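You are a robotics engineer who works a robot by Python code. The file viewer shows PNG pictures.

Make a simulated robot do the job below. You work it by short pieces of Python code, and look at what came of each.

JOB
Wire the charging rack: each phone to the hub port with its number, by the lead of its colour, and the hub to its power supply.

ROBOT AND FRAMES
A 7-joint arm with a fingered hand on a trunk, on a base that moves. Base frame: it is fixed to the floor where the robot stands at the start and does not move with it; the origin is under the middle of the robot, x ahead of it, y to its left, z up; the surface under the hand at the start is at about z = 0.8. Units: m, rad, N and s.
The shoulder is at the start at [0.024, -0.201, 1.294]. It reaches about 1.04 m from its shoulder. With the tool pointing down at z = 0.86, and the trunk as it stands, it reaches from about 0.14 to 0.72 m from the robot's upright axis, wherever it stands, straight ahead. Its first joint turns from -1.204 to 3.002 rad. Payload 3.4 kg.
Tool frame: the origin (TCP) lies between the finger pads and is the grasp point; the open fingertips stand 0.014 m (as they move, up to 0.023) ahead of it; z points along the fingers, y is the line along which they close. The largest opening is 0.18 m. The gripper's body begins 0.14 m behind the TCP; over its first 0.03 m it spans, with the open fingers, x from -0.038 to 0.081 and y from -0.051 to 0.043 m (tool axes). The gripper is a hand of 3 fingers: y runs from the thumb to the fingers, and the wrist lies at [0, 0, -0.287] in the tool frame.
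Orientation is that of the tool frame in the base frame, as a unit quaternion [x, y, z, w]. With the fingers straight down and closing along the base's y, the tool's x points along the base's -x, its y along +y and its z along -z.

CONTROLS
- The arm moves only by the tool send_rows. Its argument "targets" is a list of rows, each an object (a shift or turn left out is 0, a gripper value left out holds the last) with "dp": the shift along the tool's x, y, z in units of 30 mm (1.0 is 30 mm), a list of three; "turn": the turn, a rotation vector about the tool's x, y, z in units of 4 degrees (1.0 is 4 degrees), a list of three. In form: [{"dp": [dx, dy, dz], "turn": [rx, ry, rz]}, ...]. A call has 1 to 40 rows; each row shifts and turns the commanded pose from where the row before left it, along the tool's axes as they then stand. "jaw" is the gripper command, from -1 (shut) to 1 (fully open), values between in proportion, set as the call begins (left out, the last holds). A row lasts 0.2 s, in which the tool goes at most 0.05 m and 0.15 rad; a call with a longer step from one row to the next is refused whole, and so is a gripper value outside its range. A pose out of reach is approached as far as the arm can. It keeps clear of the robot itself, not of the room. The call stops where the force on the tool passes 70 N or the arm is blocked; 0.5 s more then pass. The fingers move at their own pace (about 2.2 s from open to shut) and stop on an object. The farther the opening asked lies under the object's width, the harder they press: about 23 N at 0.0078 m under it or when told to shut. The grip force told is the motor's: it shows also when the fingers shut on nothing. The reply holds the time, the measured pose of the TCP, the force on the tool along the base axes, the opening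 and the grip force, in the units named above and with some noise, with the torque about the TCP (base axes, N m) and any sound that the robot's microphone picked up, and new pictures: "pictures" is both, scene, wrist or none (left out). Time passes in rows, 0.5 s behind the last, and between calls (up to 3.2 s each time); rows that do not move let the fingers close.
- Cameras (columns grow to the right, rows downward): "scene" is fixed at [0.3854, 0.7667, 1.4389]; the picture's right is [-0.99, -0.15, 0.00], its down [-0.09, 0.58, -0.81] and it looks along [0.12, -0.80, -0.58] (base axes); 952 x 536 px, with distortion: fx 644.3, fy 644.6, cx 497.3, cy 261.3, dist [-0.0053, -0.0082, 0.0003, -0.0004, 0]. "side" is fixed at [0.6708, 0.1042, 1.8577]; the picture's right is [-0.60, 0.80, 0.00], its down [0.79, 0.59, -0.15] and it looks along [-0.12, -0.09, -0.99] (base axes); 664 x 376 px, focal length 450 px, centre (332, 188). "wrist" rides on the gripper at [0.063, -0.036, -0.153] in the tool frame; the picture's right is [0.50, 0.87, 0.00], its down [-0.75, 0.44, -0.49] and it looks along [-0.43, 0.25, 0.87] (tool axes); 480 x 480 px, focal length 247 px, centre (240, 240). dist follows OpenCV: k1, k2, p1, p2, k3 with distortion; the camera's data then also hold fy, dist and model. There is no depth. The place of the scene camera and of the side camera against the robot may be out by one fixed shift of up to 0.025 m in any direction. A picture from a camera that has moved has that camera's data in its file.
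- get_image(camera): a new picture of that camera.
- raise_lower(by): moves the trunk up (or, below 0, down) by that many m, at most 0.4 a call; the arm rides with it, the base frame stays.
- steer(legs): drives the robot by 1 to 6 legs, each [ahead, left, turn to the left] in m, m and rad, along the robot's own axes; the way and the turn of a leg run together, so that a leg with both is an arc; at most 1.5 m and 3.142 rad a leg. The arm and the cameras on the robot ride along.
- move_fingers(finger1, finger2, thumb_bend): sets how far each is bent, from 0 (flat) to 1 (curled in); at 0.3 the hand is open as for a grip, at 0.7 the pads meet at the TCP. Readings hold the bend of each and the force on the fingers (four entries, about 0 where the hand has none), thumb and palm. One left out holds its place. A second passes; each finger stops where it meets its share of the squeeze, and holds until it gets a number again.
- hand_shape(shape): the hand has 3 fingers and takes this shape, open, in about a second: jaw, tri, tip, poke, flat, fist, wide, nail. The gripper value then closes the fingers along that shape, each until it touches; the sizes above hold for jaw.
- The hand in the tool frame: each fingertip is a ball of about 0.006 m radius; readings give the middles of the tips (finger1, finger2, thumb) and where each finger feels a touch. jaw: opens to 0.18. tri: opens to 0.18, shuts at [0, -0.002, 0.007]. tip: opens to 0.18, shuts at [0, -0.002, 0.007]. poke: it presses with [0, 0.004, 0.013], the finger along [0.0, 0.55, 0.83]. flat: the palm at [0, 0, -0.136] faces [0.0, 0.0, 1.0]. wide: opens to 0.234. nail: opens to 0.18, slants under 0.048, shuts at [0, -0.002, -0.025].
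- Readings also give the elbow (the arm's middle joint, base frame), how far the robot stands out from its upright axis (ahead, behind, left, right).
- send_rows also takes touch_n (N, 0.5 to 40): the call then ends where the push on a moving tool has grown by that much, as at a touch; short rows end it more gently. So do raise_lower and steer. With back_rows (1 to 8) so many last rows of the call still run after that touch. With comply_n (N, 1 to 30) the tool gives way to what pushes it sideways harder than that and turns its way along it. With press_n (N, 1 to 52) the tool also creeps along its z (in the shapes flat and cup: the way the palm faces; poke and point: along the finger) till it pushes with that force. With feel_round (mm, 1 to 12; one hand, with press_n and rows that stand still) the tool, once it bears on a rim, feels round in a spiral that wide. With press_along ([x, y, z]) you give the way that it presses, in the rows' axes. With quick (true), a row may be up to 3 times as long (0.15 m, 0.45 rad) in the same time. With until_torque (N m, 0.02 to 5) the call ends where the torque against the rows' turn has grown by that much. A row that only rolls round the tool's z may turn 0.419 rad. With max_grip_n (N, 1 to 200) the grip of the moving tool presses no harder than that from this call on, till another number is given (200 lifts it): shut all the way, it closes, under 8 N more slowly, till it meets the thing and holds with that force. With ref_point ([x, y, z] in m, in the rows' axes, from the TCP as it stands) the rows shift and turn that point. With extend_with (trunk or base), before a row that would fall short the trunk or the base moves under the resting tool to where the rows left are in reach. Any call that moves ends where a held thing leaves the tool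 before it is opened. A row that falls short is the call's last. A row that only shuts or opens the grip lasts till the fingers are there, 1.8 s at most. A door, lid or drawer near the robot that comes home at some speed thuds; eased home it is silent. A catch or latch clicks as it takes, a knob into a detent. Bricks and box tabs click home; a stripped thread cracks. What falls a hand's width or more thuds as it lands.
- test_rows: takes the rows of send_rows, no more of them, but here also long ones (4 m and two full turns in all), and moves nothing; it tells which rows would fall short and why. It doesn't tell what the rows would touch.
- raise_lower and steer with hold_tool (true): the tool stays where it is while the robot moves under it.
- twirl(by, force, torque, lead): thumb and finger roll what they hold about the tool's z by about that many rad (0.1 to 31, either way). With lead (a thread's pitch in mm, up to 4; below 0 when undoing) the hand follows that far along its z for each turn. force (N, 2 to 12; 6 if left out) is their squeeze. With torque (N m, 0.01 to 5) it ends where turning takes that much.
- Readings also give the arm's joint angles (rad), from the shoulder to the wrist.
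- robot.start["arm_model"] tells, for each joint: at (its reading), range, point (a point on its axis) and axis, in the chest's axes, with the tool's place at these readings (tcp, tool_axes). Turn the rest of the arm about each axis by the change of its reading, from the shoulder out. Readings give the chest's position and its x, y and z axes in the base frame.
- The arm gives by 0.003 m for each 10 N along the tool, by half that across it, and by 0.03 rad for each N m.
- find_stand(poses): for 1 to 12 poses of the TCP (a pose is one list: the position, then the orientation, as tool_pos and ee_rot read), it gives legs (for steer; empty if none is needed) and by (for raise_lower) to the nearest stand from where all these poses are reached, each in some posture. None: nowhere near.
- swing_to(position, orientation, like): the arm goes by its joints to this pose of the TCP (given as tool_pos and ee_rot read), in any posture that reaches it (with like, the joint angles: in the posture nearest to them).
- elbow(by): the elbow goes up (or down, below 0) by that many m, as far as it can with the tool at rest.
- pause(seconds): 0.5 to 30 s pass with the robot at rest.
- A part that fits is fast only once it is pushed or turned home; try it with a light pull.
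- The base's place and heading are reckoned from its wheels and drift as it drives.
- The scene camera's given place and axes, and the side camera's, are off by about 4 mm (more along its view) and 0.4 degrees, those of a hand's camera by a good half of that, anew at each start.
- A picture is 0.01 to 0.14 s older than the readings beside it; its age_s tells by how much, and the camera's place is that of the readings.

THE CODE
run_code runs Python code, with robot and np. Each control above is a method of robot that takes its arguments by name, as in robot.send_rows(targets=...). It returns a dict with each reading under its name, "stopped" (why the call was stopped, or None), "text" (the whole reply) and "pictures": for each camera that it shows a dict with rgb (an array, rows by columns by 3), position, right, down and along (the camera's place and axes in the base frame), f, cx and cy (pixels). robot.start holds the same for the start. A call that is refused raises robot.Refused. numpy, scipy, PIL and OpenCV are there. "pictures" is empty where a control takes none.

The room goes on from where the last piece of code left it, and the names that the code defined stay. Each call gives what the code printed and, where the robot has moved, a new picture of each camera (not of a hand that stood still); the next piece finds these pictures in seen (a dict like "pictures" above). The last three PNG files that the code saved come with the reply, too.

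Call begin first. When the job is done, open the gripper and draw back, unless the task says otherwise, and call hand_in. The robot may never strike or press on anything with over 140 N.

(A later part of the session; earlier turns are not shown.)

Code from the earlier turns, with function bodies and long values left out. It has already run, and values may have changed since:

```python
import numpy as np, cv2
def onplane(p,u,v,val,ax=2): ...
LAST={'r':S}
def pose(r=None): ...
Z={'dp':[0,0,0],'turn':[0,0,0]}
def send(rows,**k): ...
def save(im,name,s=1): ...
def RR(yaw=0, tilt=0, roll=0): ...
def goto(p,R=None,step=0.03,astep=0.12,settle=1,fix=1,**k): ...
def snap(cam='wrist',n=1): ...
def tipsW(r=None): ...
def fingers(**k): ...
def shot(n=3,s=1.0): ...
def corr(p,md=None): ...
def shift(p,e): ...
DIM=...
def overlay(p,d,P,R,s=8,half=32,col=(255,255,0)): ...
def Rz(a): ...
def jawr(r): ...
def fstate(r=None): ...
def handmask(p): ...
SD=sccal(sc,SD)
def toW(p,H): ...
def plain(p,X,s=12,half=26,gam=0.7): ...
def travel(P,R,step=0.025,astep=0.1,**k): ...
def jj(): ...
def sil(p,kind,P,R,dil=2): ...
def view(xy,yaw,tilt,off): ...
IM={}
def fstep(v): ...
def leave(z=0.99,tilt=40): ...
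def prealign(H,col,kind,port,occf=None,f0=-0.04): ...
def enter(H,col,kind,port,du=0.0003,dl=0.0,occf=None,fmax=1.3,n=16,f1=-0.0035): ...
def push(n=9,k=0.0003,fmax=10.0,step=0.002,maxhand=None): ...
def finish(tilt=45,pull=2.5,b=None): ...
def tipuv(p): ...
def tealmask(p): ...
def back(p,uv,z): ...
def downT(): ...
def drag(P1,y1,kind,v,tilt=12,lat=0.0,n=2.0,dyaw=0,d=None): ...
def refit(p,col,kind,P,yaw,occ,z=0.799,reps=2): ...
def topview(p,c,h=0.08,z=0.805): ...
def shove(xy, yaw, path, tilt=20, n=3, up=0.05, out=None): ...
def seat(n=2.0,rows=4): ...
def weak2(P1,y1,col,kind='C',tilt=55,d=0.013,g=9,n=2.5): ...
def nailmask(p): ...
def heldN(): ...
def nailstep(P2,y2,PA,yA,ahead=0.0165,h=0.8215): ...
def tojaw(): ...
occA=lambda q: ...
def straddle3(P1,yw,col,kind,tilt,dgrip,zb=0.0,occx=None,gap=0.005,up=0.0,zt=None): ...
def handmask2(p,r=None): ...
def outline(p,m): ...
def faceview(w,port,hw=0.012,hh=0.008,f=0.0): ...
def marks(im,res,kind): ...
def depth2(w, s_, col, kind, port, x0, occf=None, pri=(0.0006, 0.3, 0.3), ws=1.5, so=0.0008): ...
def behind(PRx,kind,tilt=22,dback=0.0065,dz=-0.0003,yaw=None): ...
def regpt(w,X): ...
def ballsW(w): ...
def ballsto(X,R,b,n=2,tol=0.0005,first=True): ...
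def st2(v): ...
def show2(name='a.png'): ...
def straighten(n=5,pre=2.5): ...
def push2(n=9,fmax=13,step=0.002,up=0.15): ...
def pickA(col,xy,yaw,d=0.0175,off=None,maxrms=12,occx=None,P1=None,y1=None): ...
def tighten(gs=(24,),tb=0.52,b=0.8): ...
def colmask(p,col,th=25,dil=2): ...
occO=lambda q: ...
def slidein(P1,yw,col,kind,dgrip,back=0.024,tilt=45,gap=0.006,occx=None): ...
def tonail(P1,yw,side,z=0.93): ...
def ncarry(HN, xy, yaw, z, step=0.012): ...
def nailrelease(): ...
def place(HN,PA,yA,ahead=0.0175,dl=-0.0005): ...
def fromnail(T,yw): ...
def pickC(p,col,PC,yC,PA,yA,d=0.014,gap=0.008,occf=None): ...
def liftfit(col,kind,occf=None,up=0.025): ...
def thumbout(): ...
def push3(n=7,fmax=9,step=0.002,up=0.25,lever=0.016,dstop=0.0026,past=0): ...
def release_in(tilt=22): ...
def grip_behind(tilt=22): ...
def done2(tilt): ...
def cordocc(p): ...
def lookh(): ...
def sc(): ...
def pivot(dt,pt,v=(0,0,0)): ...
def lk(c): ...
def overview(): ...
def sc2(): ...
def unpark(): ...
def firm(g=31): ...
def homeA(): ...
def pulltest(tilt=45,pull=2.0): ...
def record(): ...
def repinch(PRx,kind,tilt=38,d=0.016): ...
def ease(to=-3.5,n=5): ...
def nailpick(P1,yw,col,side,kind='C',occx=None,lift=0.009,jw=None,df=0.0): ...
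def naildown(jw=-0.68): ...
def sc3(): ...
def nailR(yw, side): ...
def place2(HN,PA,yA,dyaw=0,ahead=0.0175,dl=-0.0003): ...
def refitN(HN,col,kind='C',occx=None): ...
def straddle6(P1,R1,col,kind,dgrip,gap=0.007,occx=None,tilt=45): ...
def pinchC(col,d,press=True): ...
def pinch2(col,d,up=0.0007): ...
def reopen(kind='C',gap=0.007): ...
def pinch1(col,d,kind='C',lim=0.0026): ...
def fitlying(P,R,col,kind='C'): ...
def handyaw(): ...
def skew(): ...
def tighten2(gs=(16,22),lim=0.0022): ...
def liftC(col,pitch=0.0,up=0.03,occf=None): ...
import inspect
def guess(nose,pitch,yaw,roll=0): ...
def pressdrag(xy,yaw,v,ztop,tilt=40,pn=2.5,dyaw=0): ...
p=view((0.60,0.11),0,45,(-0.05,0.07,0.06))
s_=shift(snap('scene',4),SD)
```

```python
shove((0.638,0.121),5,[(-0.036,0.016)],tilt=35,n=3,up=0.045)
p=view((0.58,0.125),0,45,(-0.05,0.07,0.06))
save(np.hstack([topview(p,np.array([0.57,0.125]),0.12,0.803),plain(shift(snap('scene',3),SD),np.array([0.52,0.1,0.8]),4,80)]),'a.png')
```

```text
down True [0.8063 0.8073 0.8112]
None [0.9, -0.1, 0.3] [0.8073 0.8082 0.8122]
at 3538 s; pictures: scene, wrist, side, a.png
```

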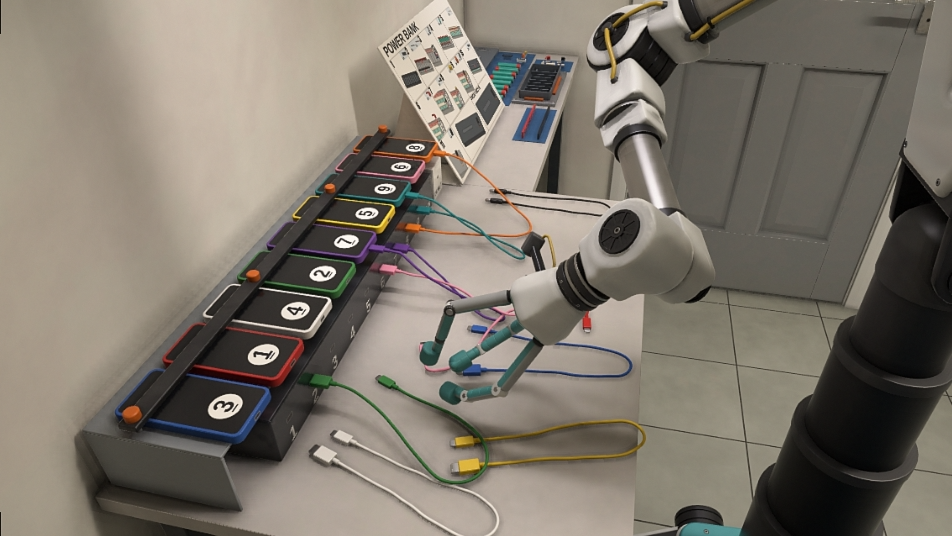

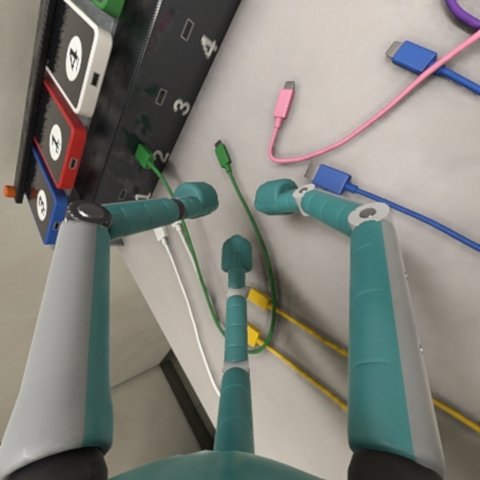

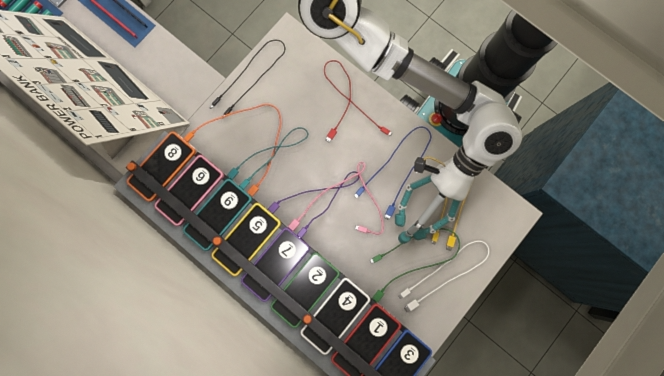

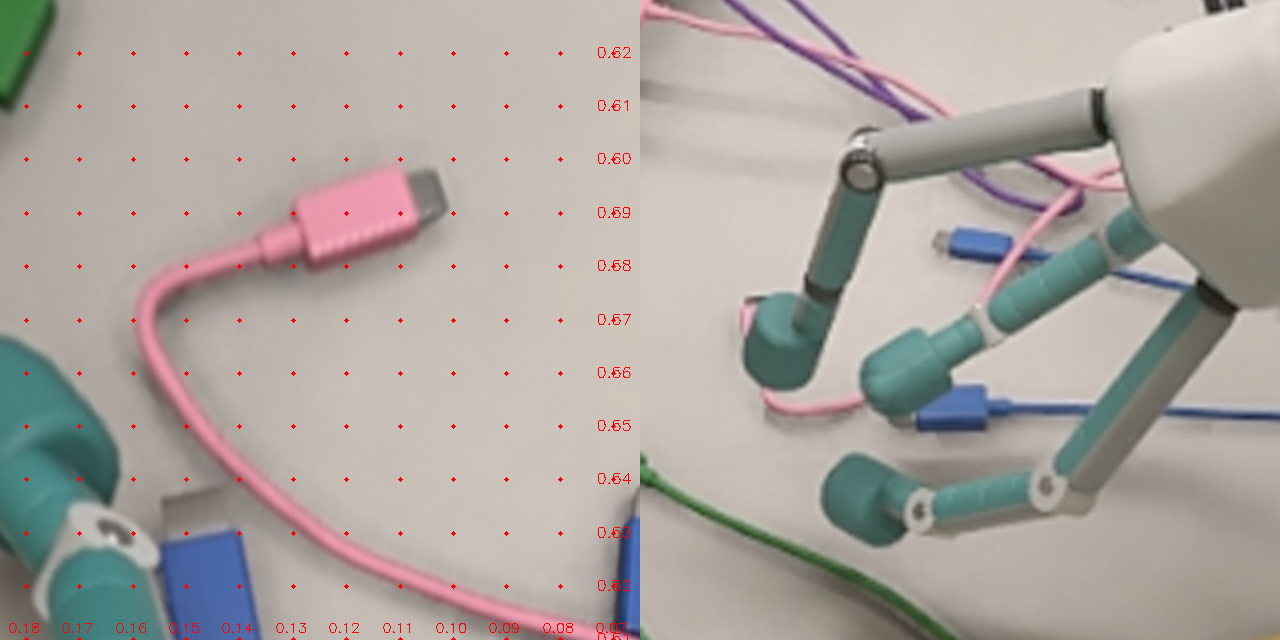

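```python
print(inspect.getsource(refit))
PC,yC=refit(p,'pink','C',np.array([0.5916,0.1079,0.8025]),np.radians(-73),handmask(p))
PA,yA=refit(p,'blue','A',np.array([0.529,0.148,0.8032]),np.radians(10),handmask(p))
print(PC,np.degrees(yC),PA,np.degrees(yA))
save(np.hstack([overlay(p,DIM['C'],PC,Rz(yC),10,32),overlay(p,DIM['A'],PA,Rz(yA),10,32)]),'b.png')
tonail(PC,yC,2)
```

```text
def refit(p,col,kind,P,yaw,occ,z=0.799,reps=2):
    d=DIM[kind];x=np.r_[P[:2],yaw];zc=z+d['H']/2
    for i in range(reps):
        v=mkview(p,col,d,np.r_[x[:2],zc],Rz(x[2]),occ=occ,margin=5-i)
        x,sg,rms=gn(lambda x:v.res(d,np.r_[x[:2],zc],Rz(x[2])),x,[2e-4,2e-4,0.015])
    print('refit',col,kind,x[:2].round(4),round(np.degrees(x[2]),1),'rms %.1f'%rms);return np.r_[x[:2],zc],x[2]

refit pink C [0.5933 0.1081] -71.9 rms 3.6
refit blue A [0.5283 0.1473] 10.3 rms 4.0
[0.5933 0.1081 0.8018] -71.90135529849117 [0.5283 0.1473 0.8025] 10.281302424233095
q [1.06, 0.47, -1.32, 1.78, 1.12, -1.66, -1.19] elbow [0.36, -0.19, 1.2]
at 3546 s; pictures: scene, wrist, side, b.png
```

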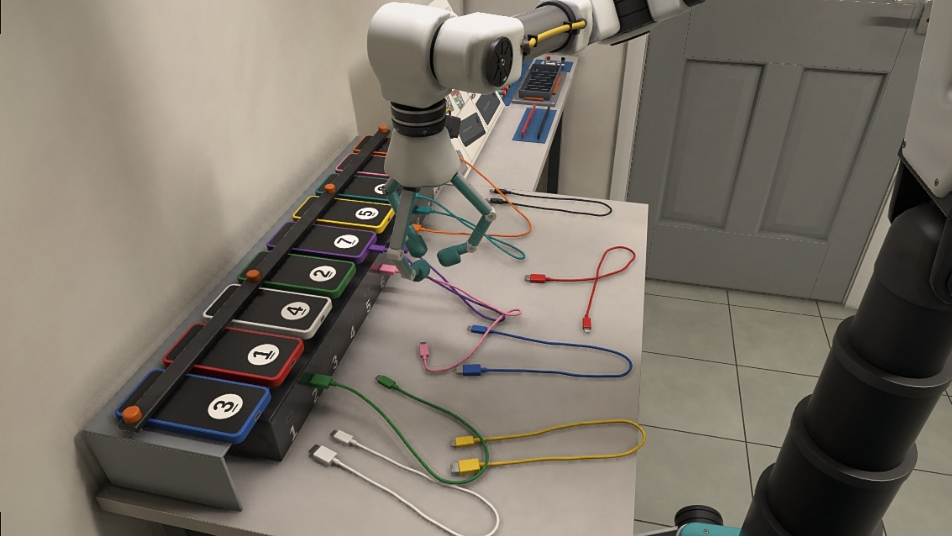

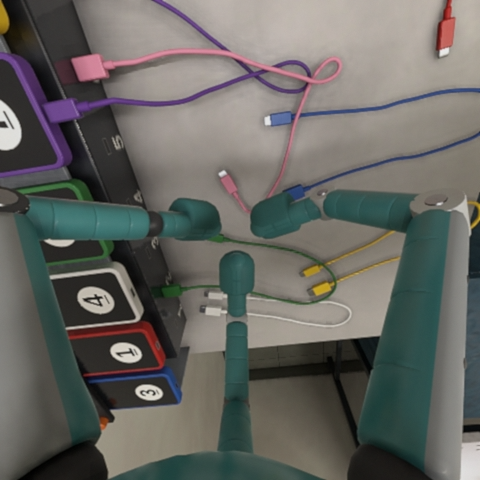

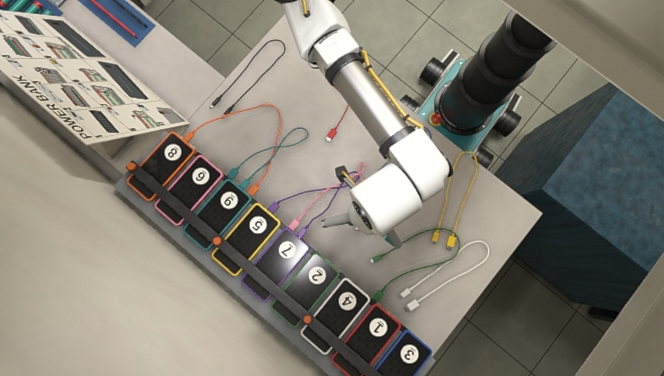

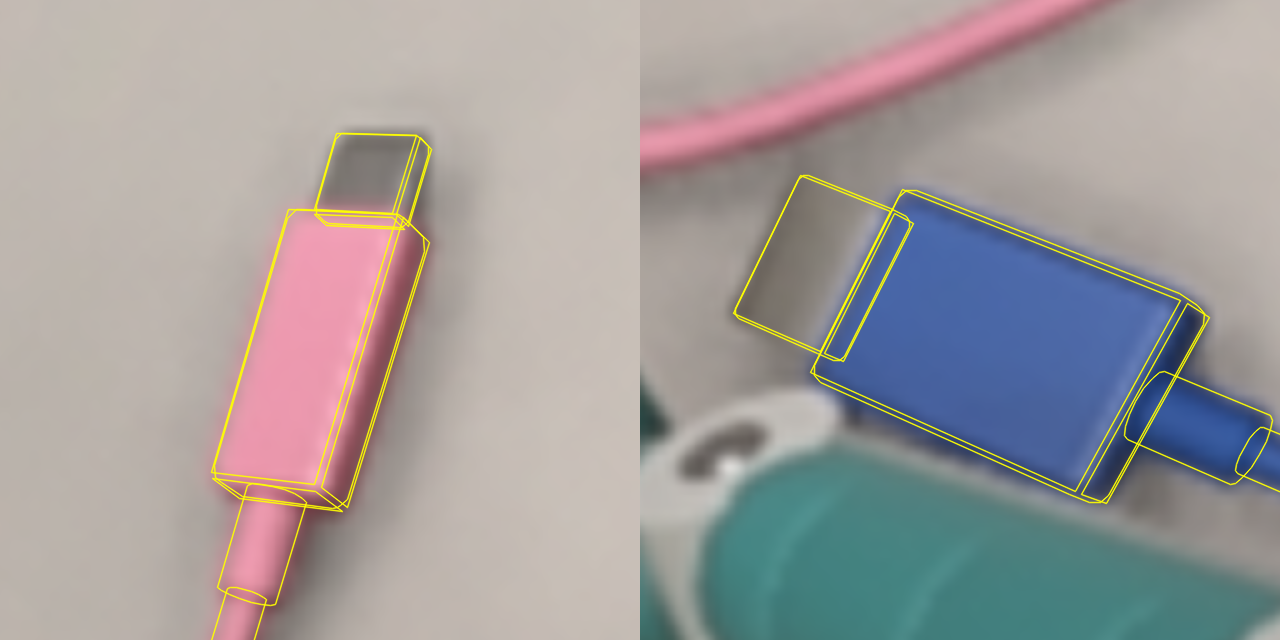

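```python
HN=nailpick(PC,yC,'pink',2)
ncarry(HN,(0.565,0.135),-35,0.825,step=0.008);ncarry(HN,(0.545,0.150),10,0.822,step=0.008);jj()
HN,q=refitN(HN,'pink')
s_=shift(snap('scene',4),SD)
save(np.hstack([overlay(q,DIM['C'],*toW(q,HN),8,40),plain(s_,np.array([0.51,0.1,0.81]),4,80)]),'b.png')
```

```text
refit pink C [0.5909 0.1096] -70.3 rms 4.2
recheck [-5.2 -2.7  0. ]
down True [0.8073 0.8071 0.8068]
tips [[15.0, 7.8, -25.5], [-14.2, 9.5, -25.3], [0.4, -17.1, -25.0]] f 0.0 0.1 5.1 g 0.1 w 0.0213 F [-0.44, -0.23, 3.43] z 0.7818
tips [[12.3, 7.0, -24.1], [-11.4, 6.1, -26.1], [0.8, -12.3, -25.4]] f 7.0 3.3 4.9 g 5.5 w 0.0151 F [0.05, -1.14, 4.85] z 0.7805
tips [[12.3, 7.0, -24.1], [-10.2, 7.2, -25.4], [0.2, -12.3, -25.1]] f 4.0 2.7 2.1 g 4.3 w 0.014 F [-0.28, -0.06, -0.31] z 0.7872
[[0.0083, 0.0032, -0.0237], [-0.0067, 0.0064, -0.0242], [0.0033, -0.0101, -0.025]]
pose [0.5898 0.1095 0.8084] yaw,pitch(down),roll [-80.3   2.2  -0. ] rms 4.8
tips [[12.3, 7.0, -24.1], [-10.2, 7.2, -25.4], [0.1, -11.9, -26.4]] f 3.9 2.7 1.9 g 4.5 w 0.0146 F [0.2, -0.5, -0.6] z 0.8029
tips [[12.3, 7.0, -24.1], [-10.2, 7.2, -25.4], [0.1, -11.9, -26.4]] f 3.8 3.0 1.9 g 4.5 w 0.0146 F [0.2, 0.2, 0.6] z 0.8023
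q [1.08, 0.39, -1.69, 1.66, 1.07, -1.33, -2.62] elbow [0.37, -0.16, 1.19]
pose [0.5468 0.152  0.822 ] yaw,pitch(down),roll [ 9.4  2.9 -1.4] rms 4.8
at 3569 s; pictures: scene, wrist, side, a.png, b.png
```

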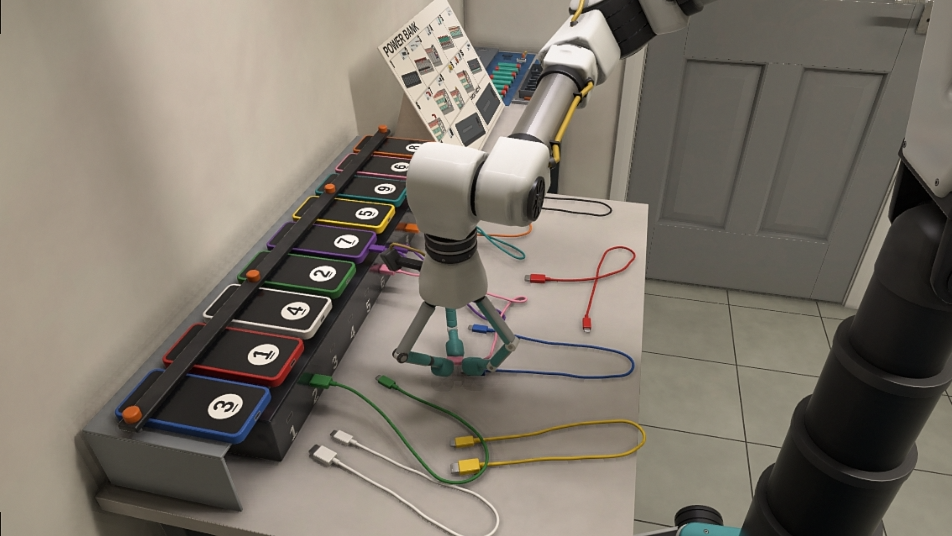

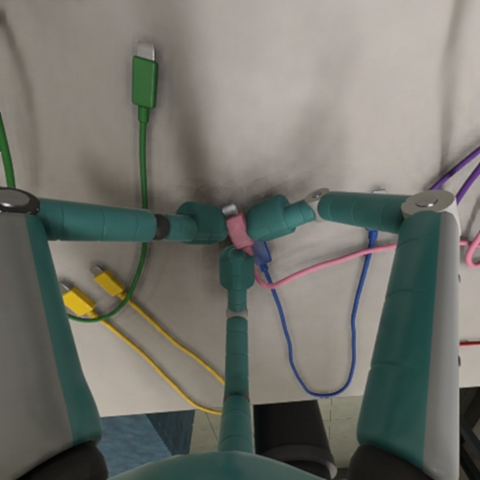

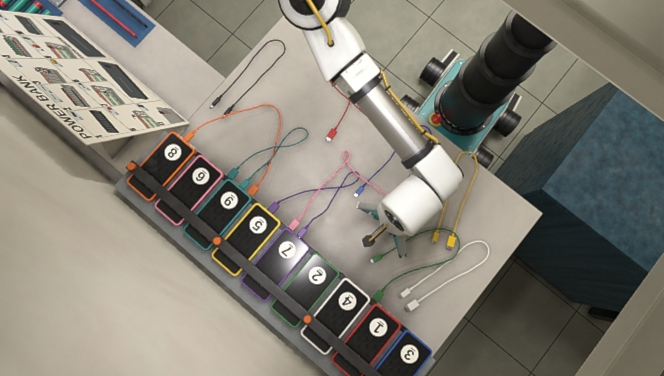

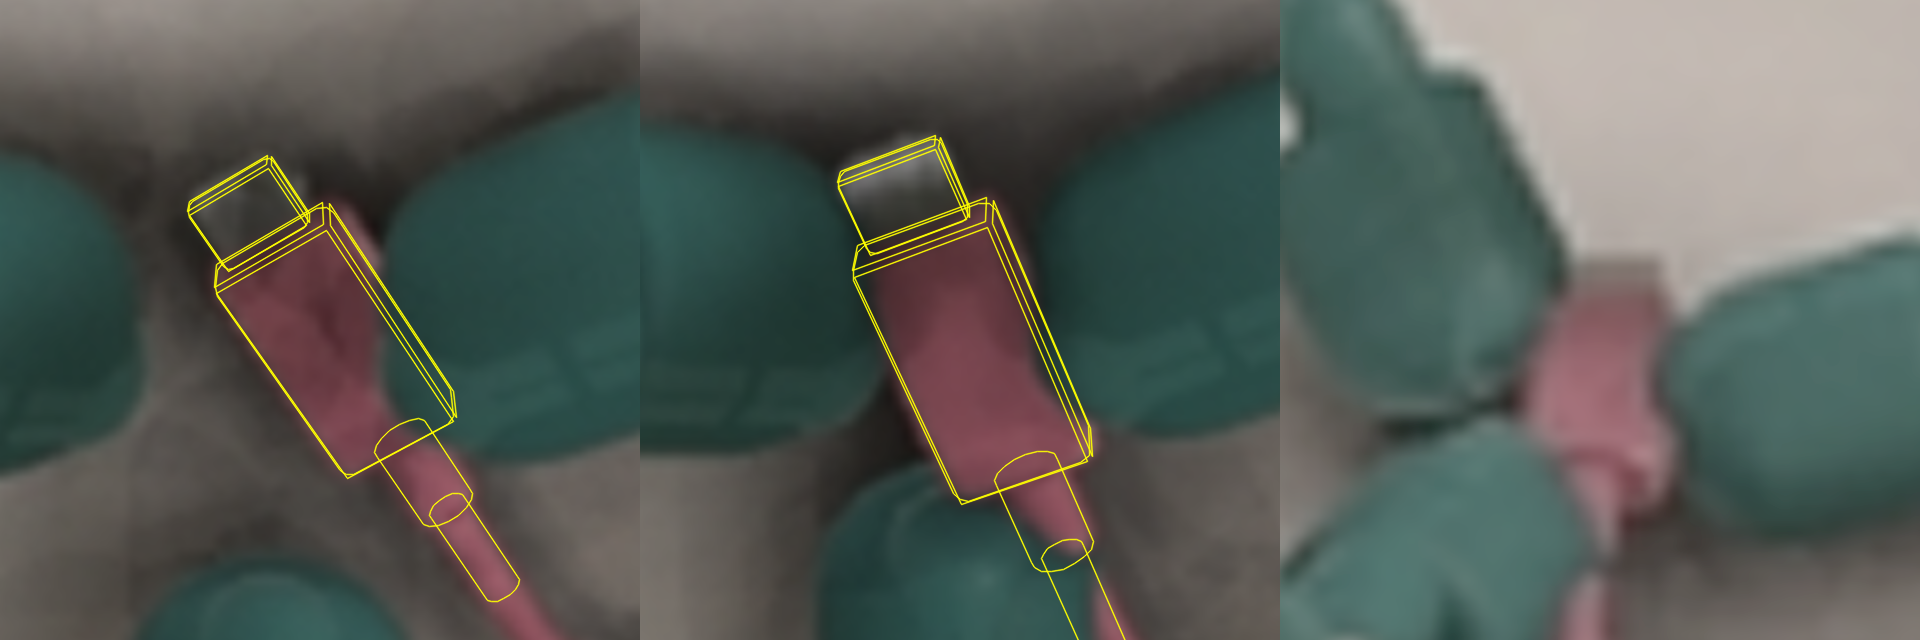

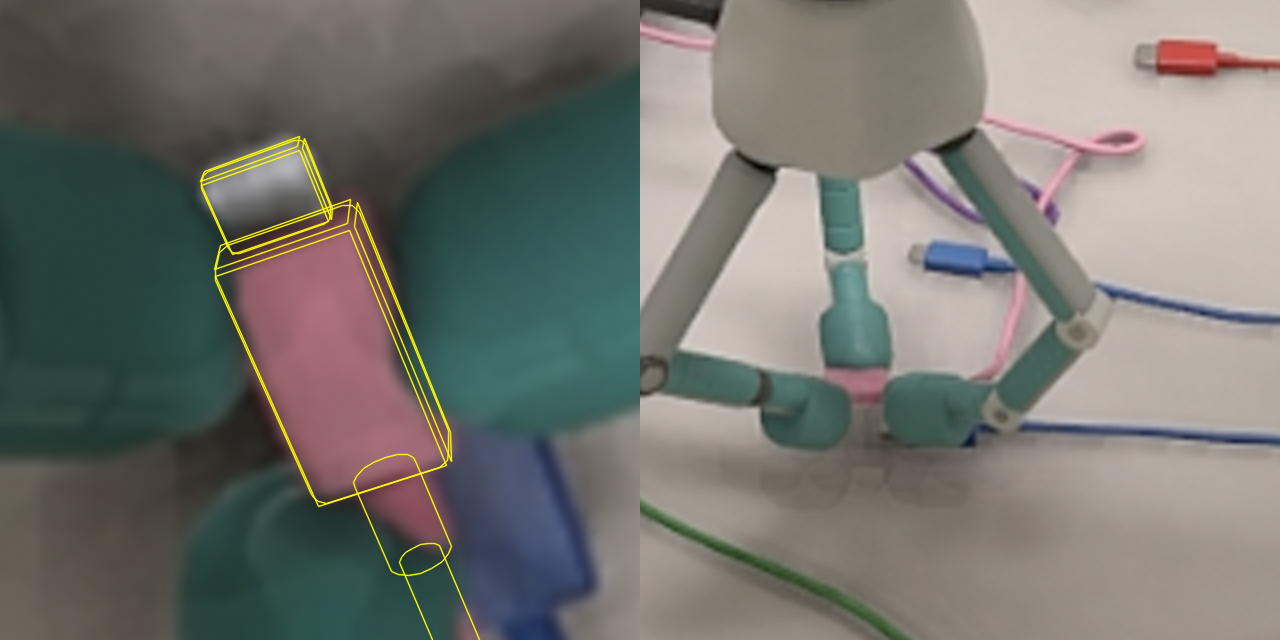

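```python
ncarry(HN,(0.545,0.162),10,0.824,step=0.006);q=corr(shot(3,0.6))
PA2,yA2=refit(q,'blue','A',PA+[-0.002,0.001,0],yA,np.maximum(nailmask(q),sil(q,'C',*toW(q,HN),2)),reps=3)
save(np.hstack([overlay(q,DIM['A'],PA,Rz(yA),10,32),overlay(q,DIM['A'],PA2,Rz(yA2),10,32)]),'b.png')
```

```text
tips [[12.3, 7.0, -24.1], [-10.2, 7.2, -25.4], [0.1, -11.9, -26.4]] f 3.9 2.8 1.9 g 4.4 w 0.0146 F [0.7, 0.0, 0.2] z 0.8032
refit blue A [0.5198 0.1423] 7.6 rms 5.3
at 3571 s; pictures: scene, wrist, side, b.png
```

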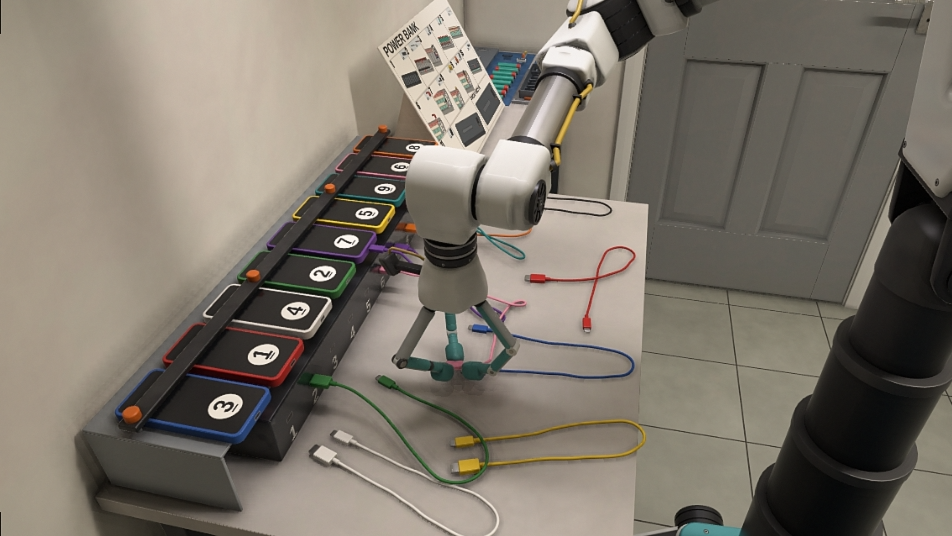

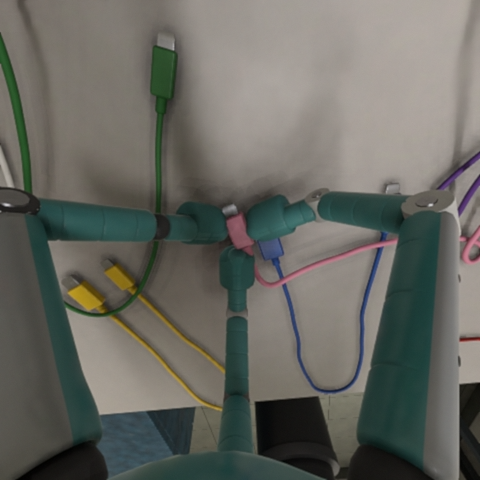

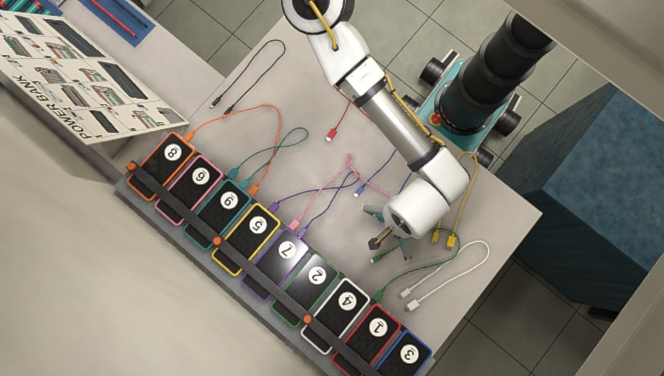

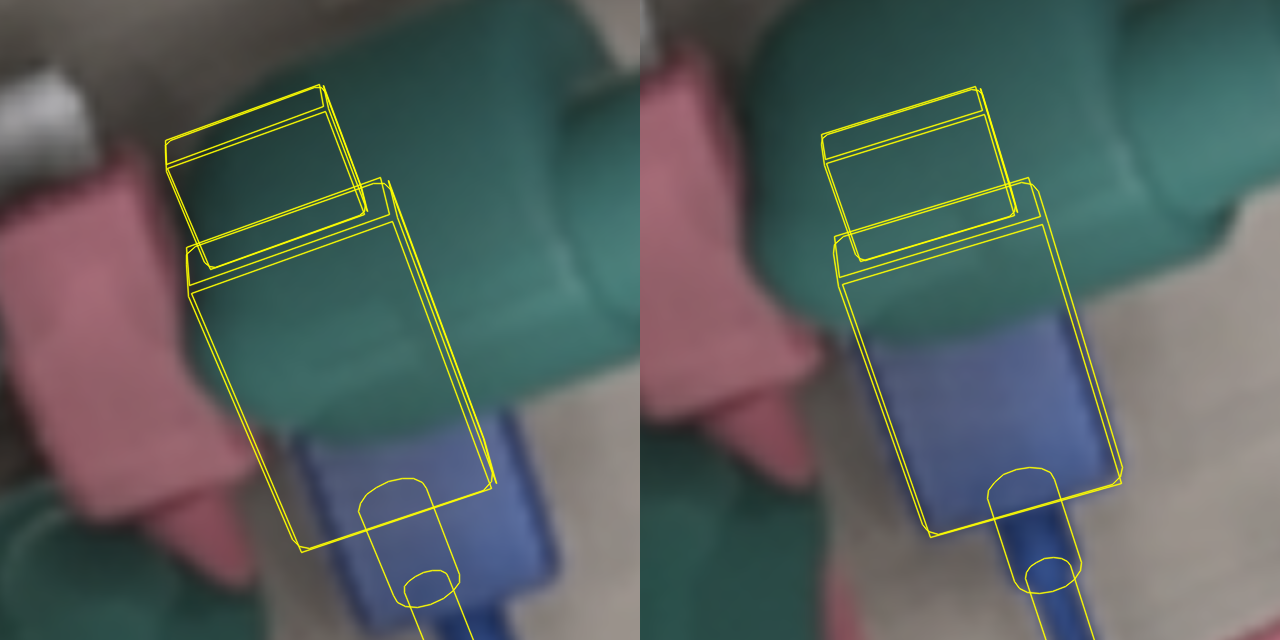

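```python
PA,yA=PA2,yA2
T=place(HN,PA,yA,ahead=0.0165,dl=0.0003);save(IM['pl'],'b.png')
nailrelease();p=fromnail(T,yA)
```

```text
tips [[12.3, 7.0, -24.1], [-10.2, 7.2, -25.4], [0.1, -11.9, -26.4]] f 3.9 2.9 2.0 g 4.5 w 0.0146 F [0.1, 0.2, 1.0] z 0.7972
off [-1.7 -0.3  0. ]
on step True [0.8127 0.814  0.815 ]
tips [[12.3, 7.0, -24.1], [-10.2, 7.2, -25.4], [0.1, -11.9, -26.4]] f 4.1 3.0 2.1 g 4.5 w 0.0146 F [-0.4, 0.1, 1.3] z 0.7886
tips [[16.3, 10.3, -25.3], [-15.7, 9.2, -25.9], [-0.1, -18.7, -25.2]] f 0.1 0.0 0.0 g 0.1 w 0.0258 F [-0.06, 0.08, 0.21] z 0.7885
at 3592 s; pictures: scene, wrist, side, b.png, a.png
```

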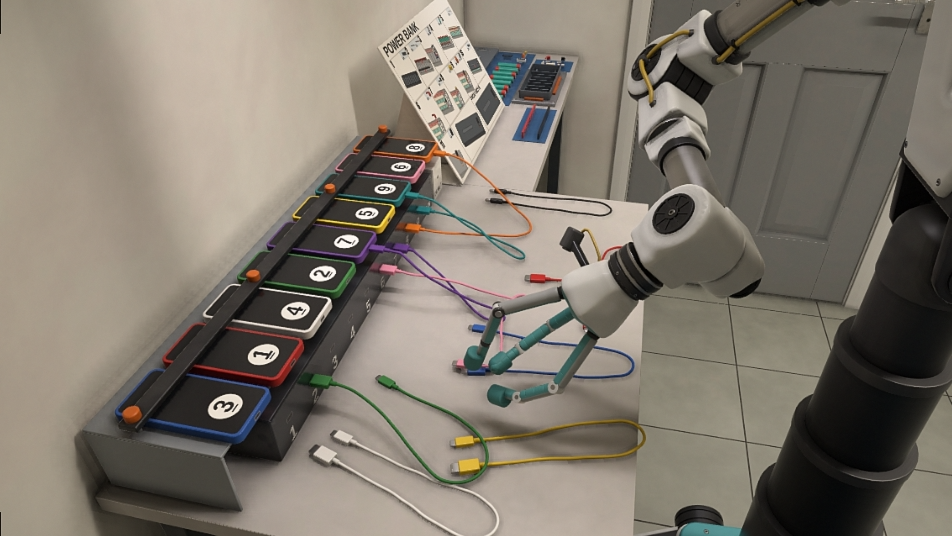

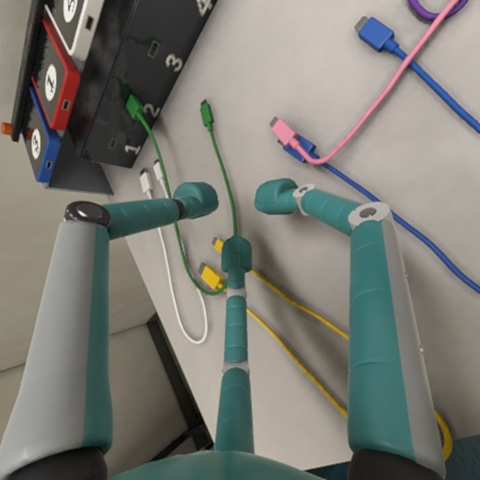

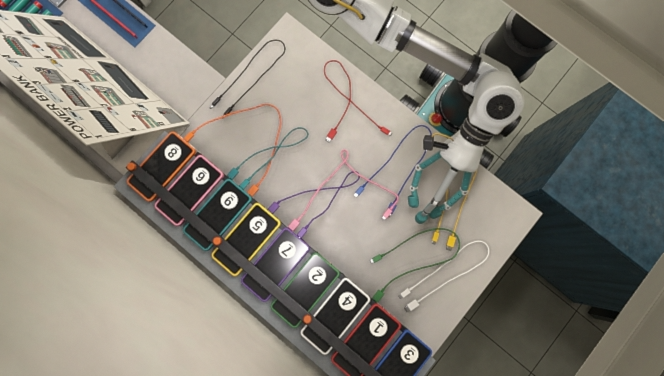

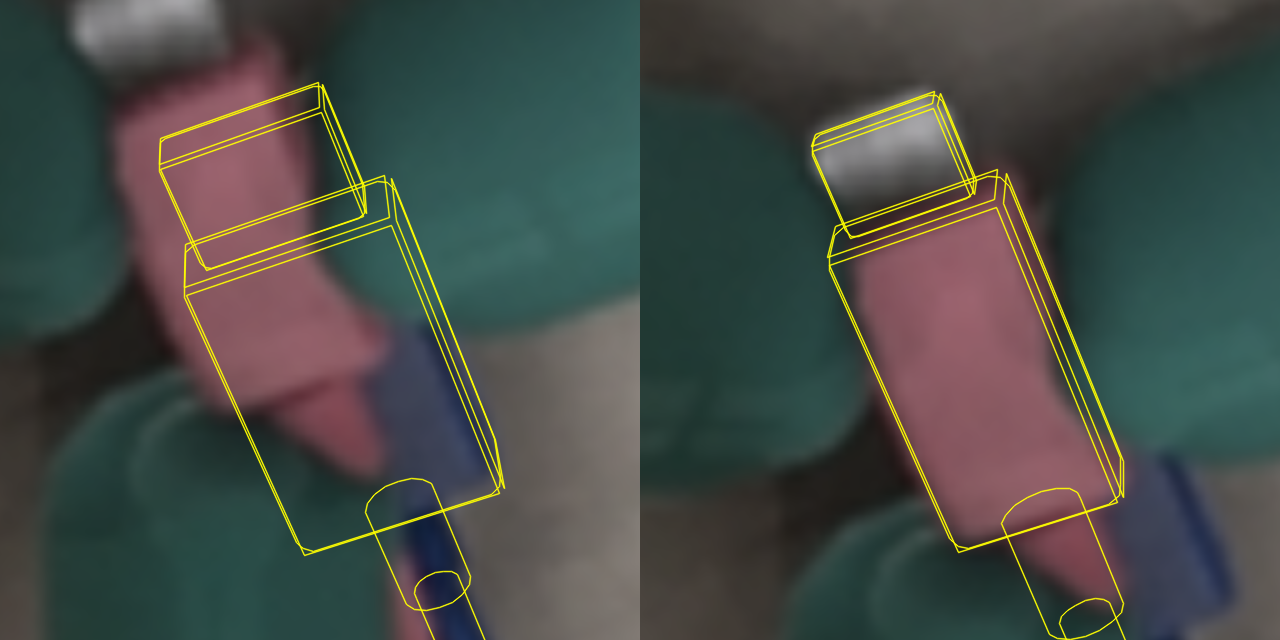

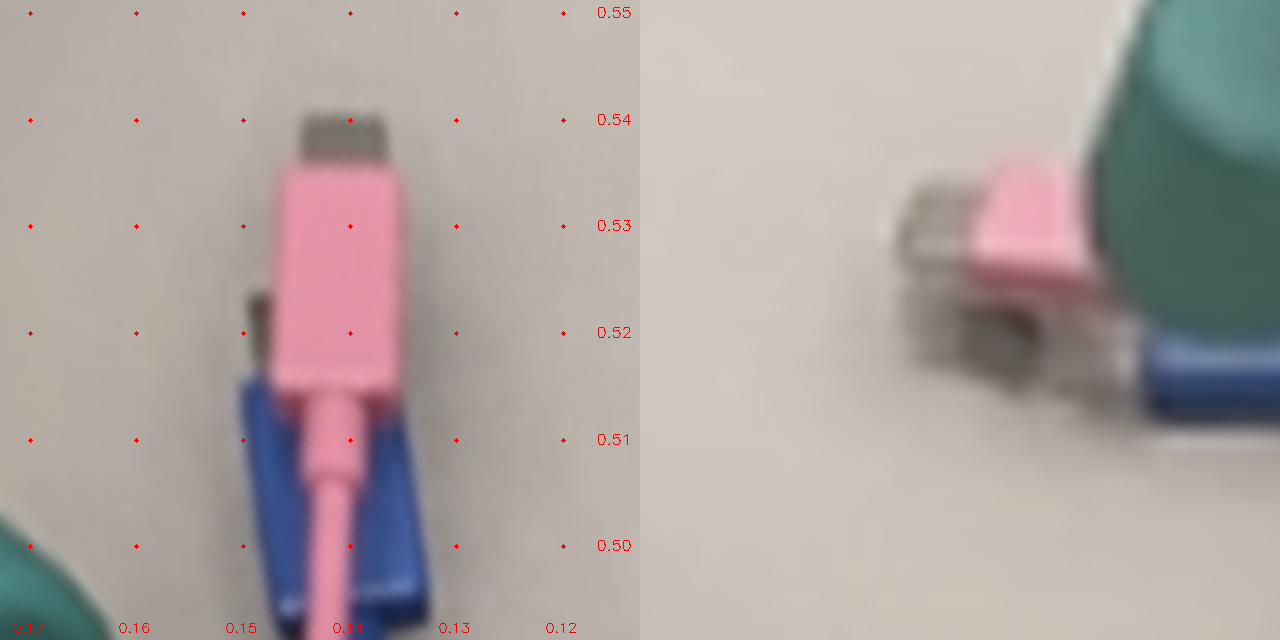

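```python
PC,yC,PA,yA=pickC(p,'pink',np.array([0.5358,0.1408,0.809]),np.radians(-2),PA+[-0.001,0,0],yA,d=0.0135)
print(skew(),LAST['r']['bend'],LAST['r']['finger forces'])
```

```text
refit pink A [0.5189 0.1431] 2.7 rms 11.8
refit pink C [0.5357 0.141 ] -1.4 rms 1.9
refit pink C [0.5364 0.1416] -4.6 rms 2.1
recheck [1.  0.6 0. ] -3.2
down True [0.8076 0.8077 0.8255]
tips [[-6.9, -2.1, -1.8], [12.7, -10.7, -9.7], [0.2, -45.9, 7.1]] f 0.0 0.0 0.0 g 0.0 w 0.0291 F [0.06, -0.18, -0.05] z 0.8192
   touch [[nan, nan, nan], [nan, nan, nan]] below centre [nan nan] tip z [0.8229 0.8359]
0.009800000000000001 [0.75, 0.79, 0.53] [0.1, 0.0, 0.0, 0.1, 0.1, 0.1]
at 3608 s; pictures: scene, wrist, side, a.png
```

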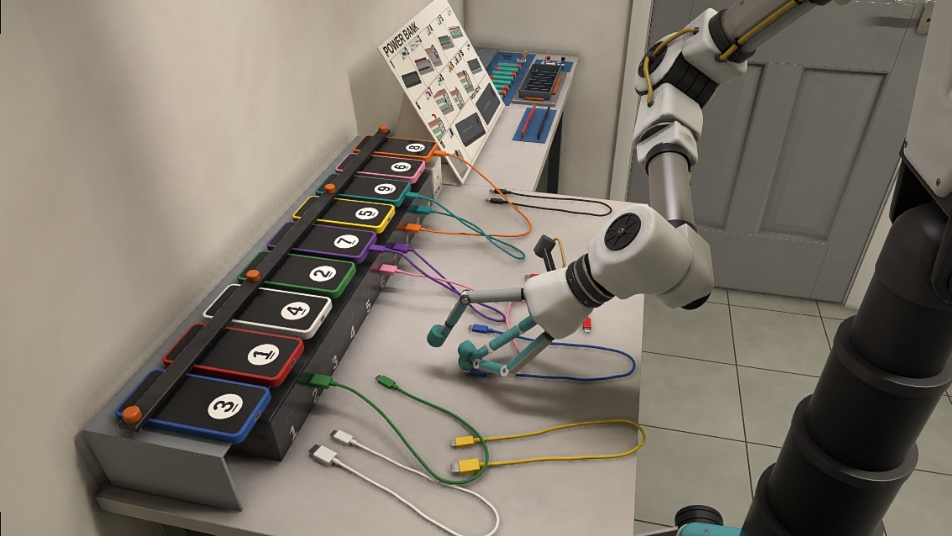

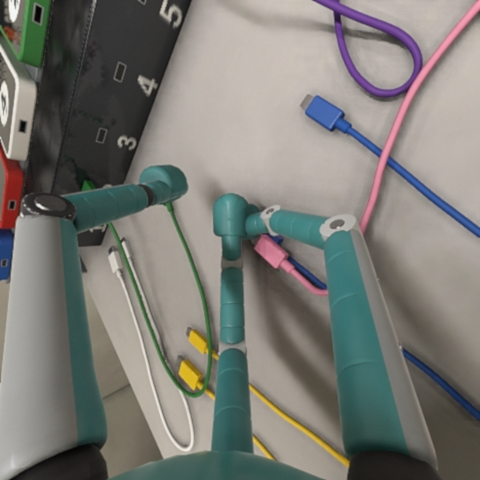

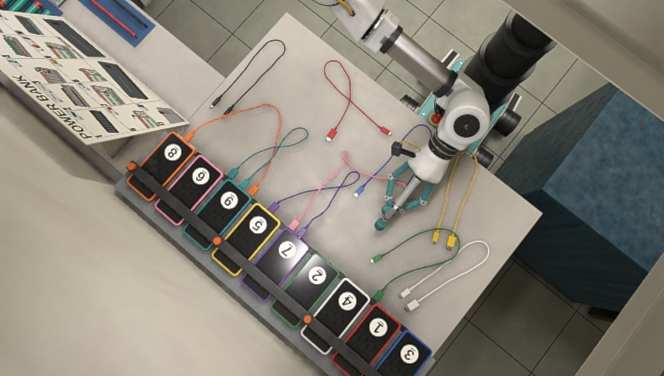

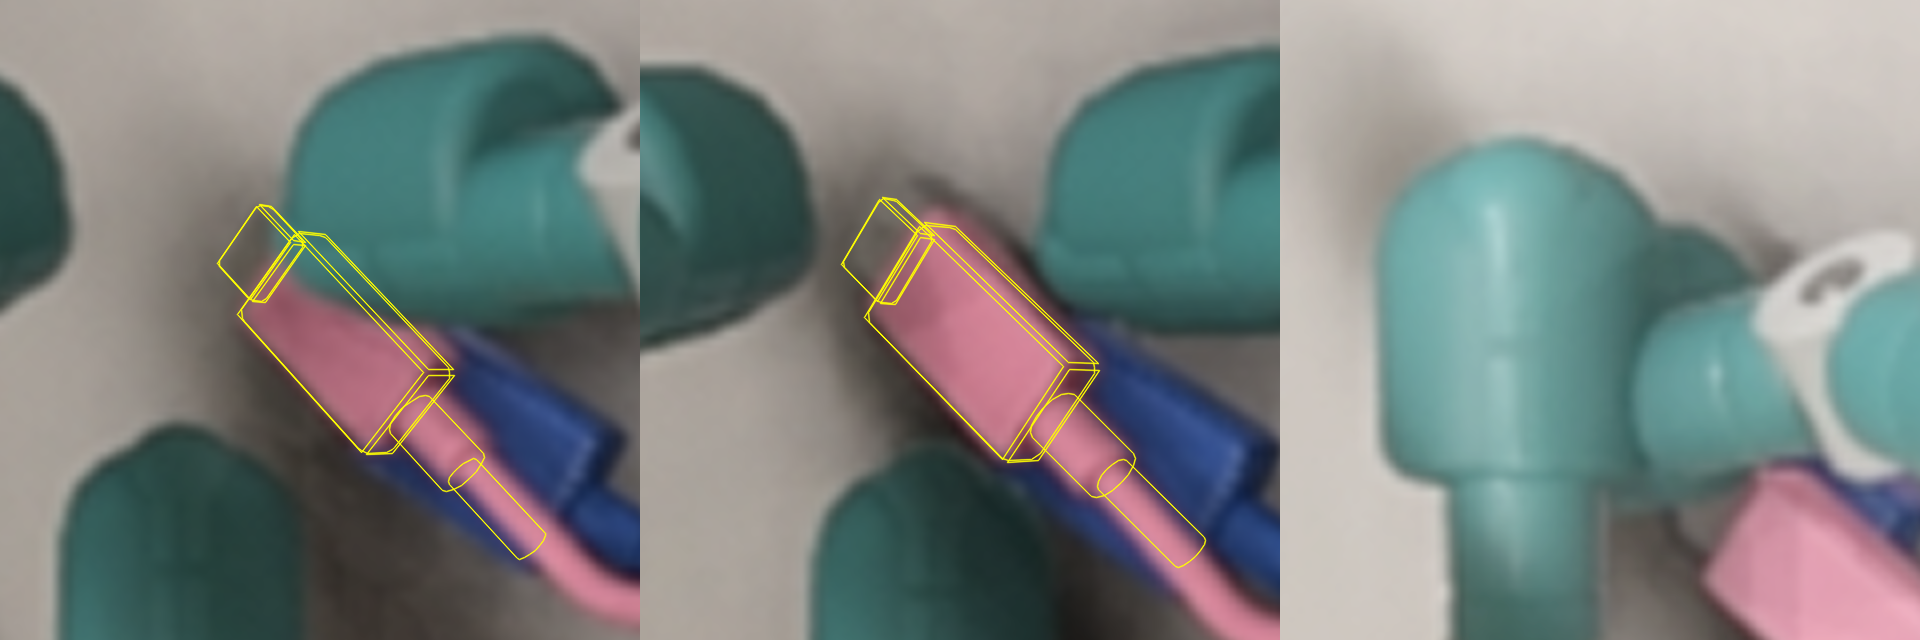

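```python
P,R=pose();goto(P+[0.003,0,0.018],R,fix=0,step=0.005);send([Z]*6,jaw=jawr(0.021),max_grip_n=20)
p=view((0.52,0.143),0,45,(-0.05,0.055,0.06));s_=shift(snap('scene',5),SD)
save(np.hstack([topview(p,np.array([0.51,0.143]),0.06,0.811),plain(s_,np.array([0.51,0.143,0.808]),16,20)]),'a.png')
```

```text
at 3614 s; pictures: scene, wrist, side, a.png
```

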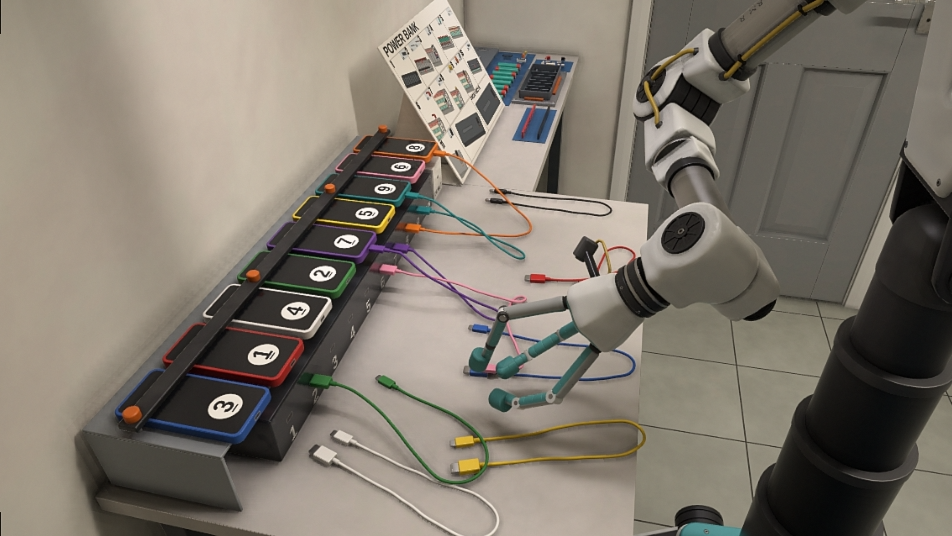

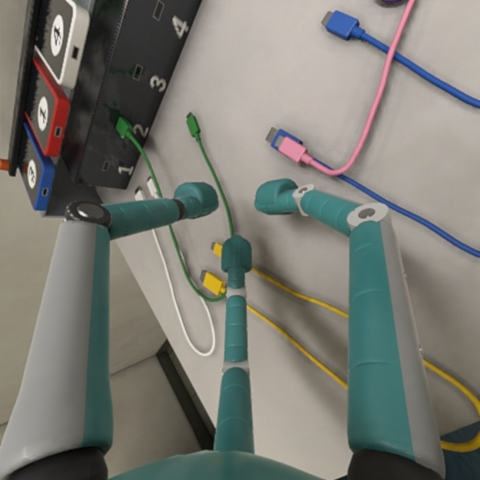

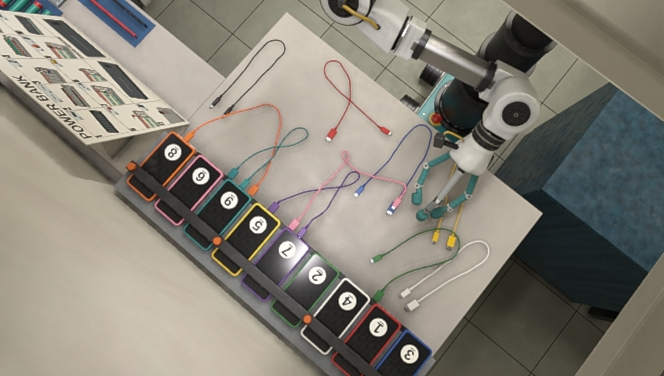

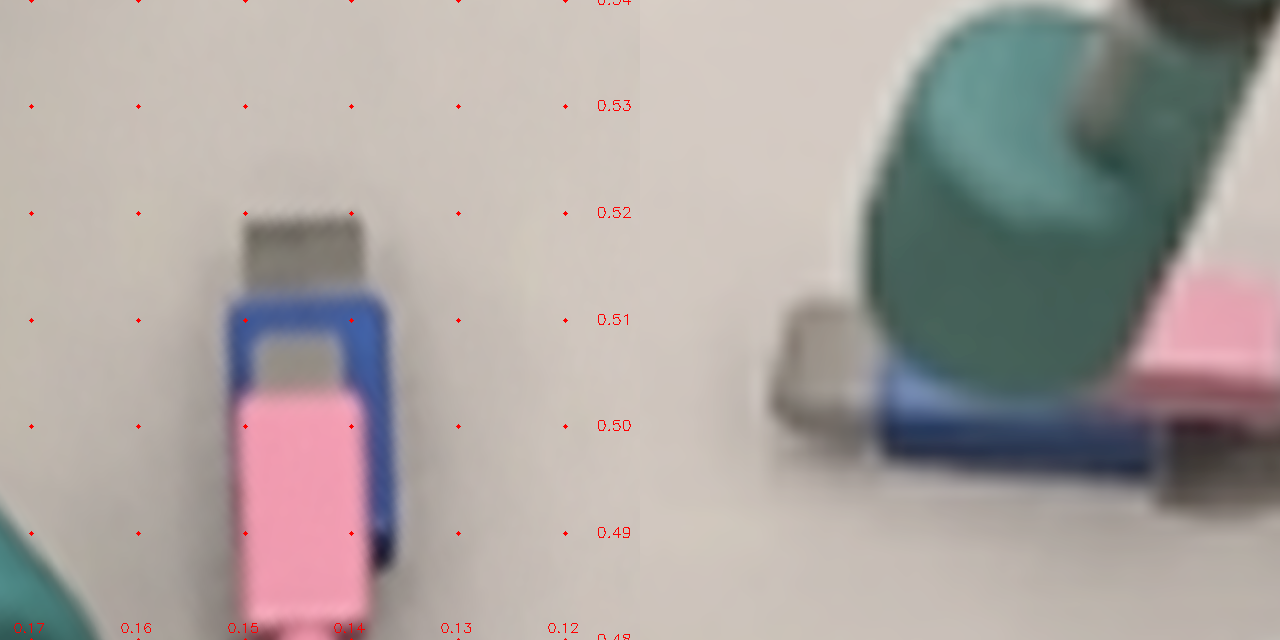

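```python
PA,yA=refit(p,'blue','A',np.array([0.5128,0.1445,0.8025]),np.radians(3),np.maximum(handmask(p),sil(p,'C',np.array([0.5032,0.1448,0.8088]),Rz(0.02),2)))
PC,yC=refit(p,'pink','C',np.array([0.5032,0.1448,0.8088]),0.02,handmask(p),z=0.806)
straddle3(PC,yC,'pink','C',45,0.0165,zb=0.0068,up=0.0006,gap=0.006)
send([Z],max_grip_n=10);fingers(thumb_bend=0.55)
P4,R4=fitlying(np.r_[PC[:2],0.8092],Rz(yC),'pink');fstate();print(LAST['r']['bend'],tipsW().round(4))
```

```text
refit blue A [0.516  0.1445] 2.6 rms 3.6
refit pink C [0.5031 0.1449] 1.5 rms 7.9
refit pink C [0.5034 0.1525] 11.2 rms 10.8
recheck [1.  4.7 0. ] 9.6
down True [0.8082 0.8089 0.8246]
pose [0.5022 0.1467 0.8098] yaw,pitch(down),roll [ 4.1  1.7 -3.4] rms 6.5
tips in plug frame [[-20.0, -14.4, -2.8], [-19.0, 15.8, -1.2]]
tips [[14.9, 7.4, 6.9], [-15.4, 7.5, 6.9], [-0.3, -31.8, 6.8]] f 1.3 1.0 0.0 g 1.9 w 0.0276 F [0.08, -0.19, 2.07] z 0.8185
[0.66, 0.65, 0.58] [[0.4832 0.1308 0.8084]
 [0.482  0.161  0.8083]
 [0.5103 0.147  0.8362]]
at 3623 s; pictures: scene, wrist, side, b.png
```

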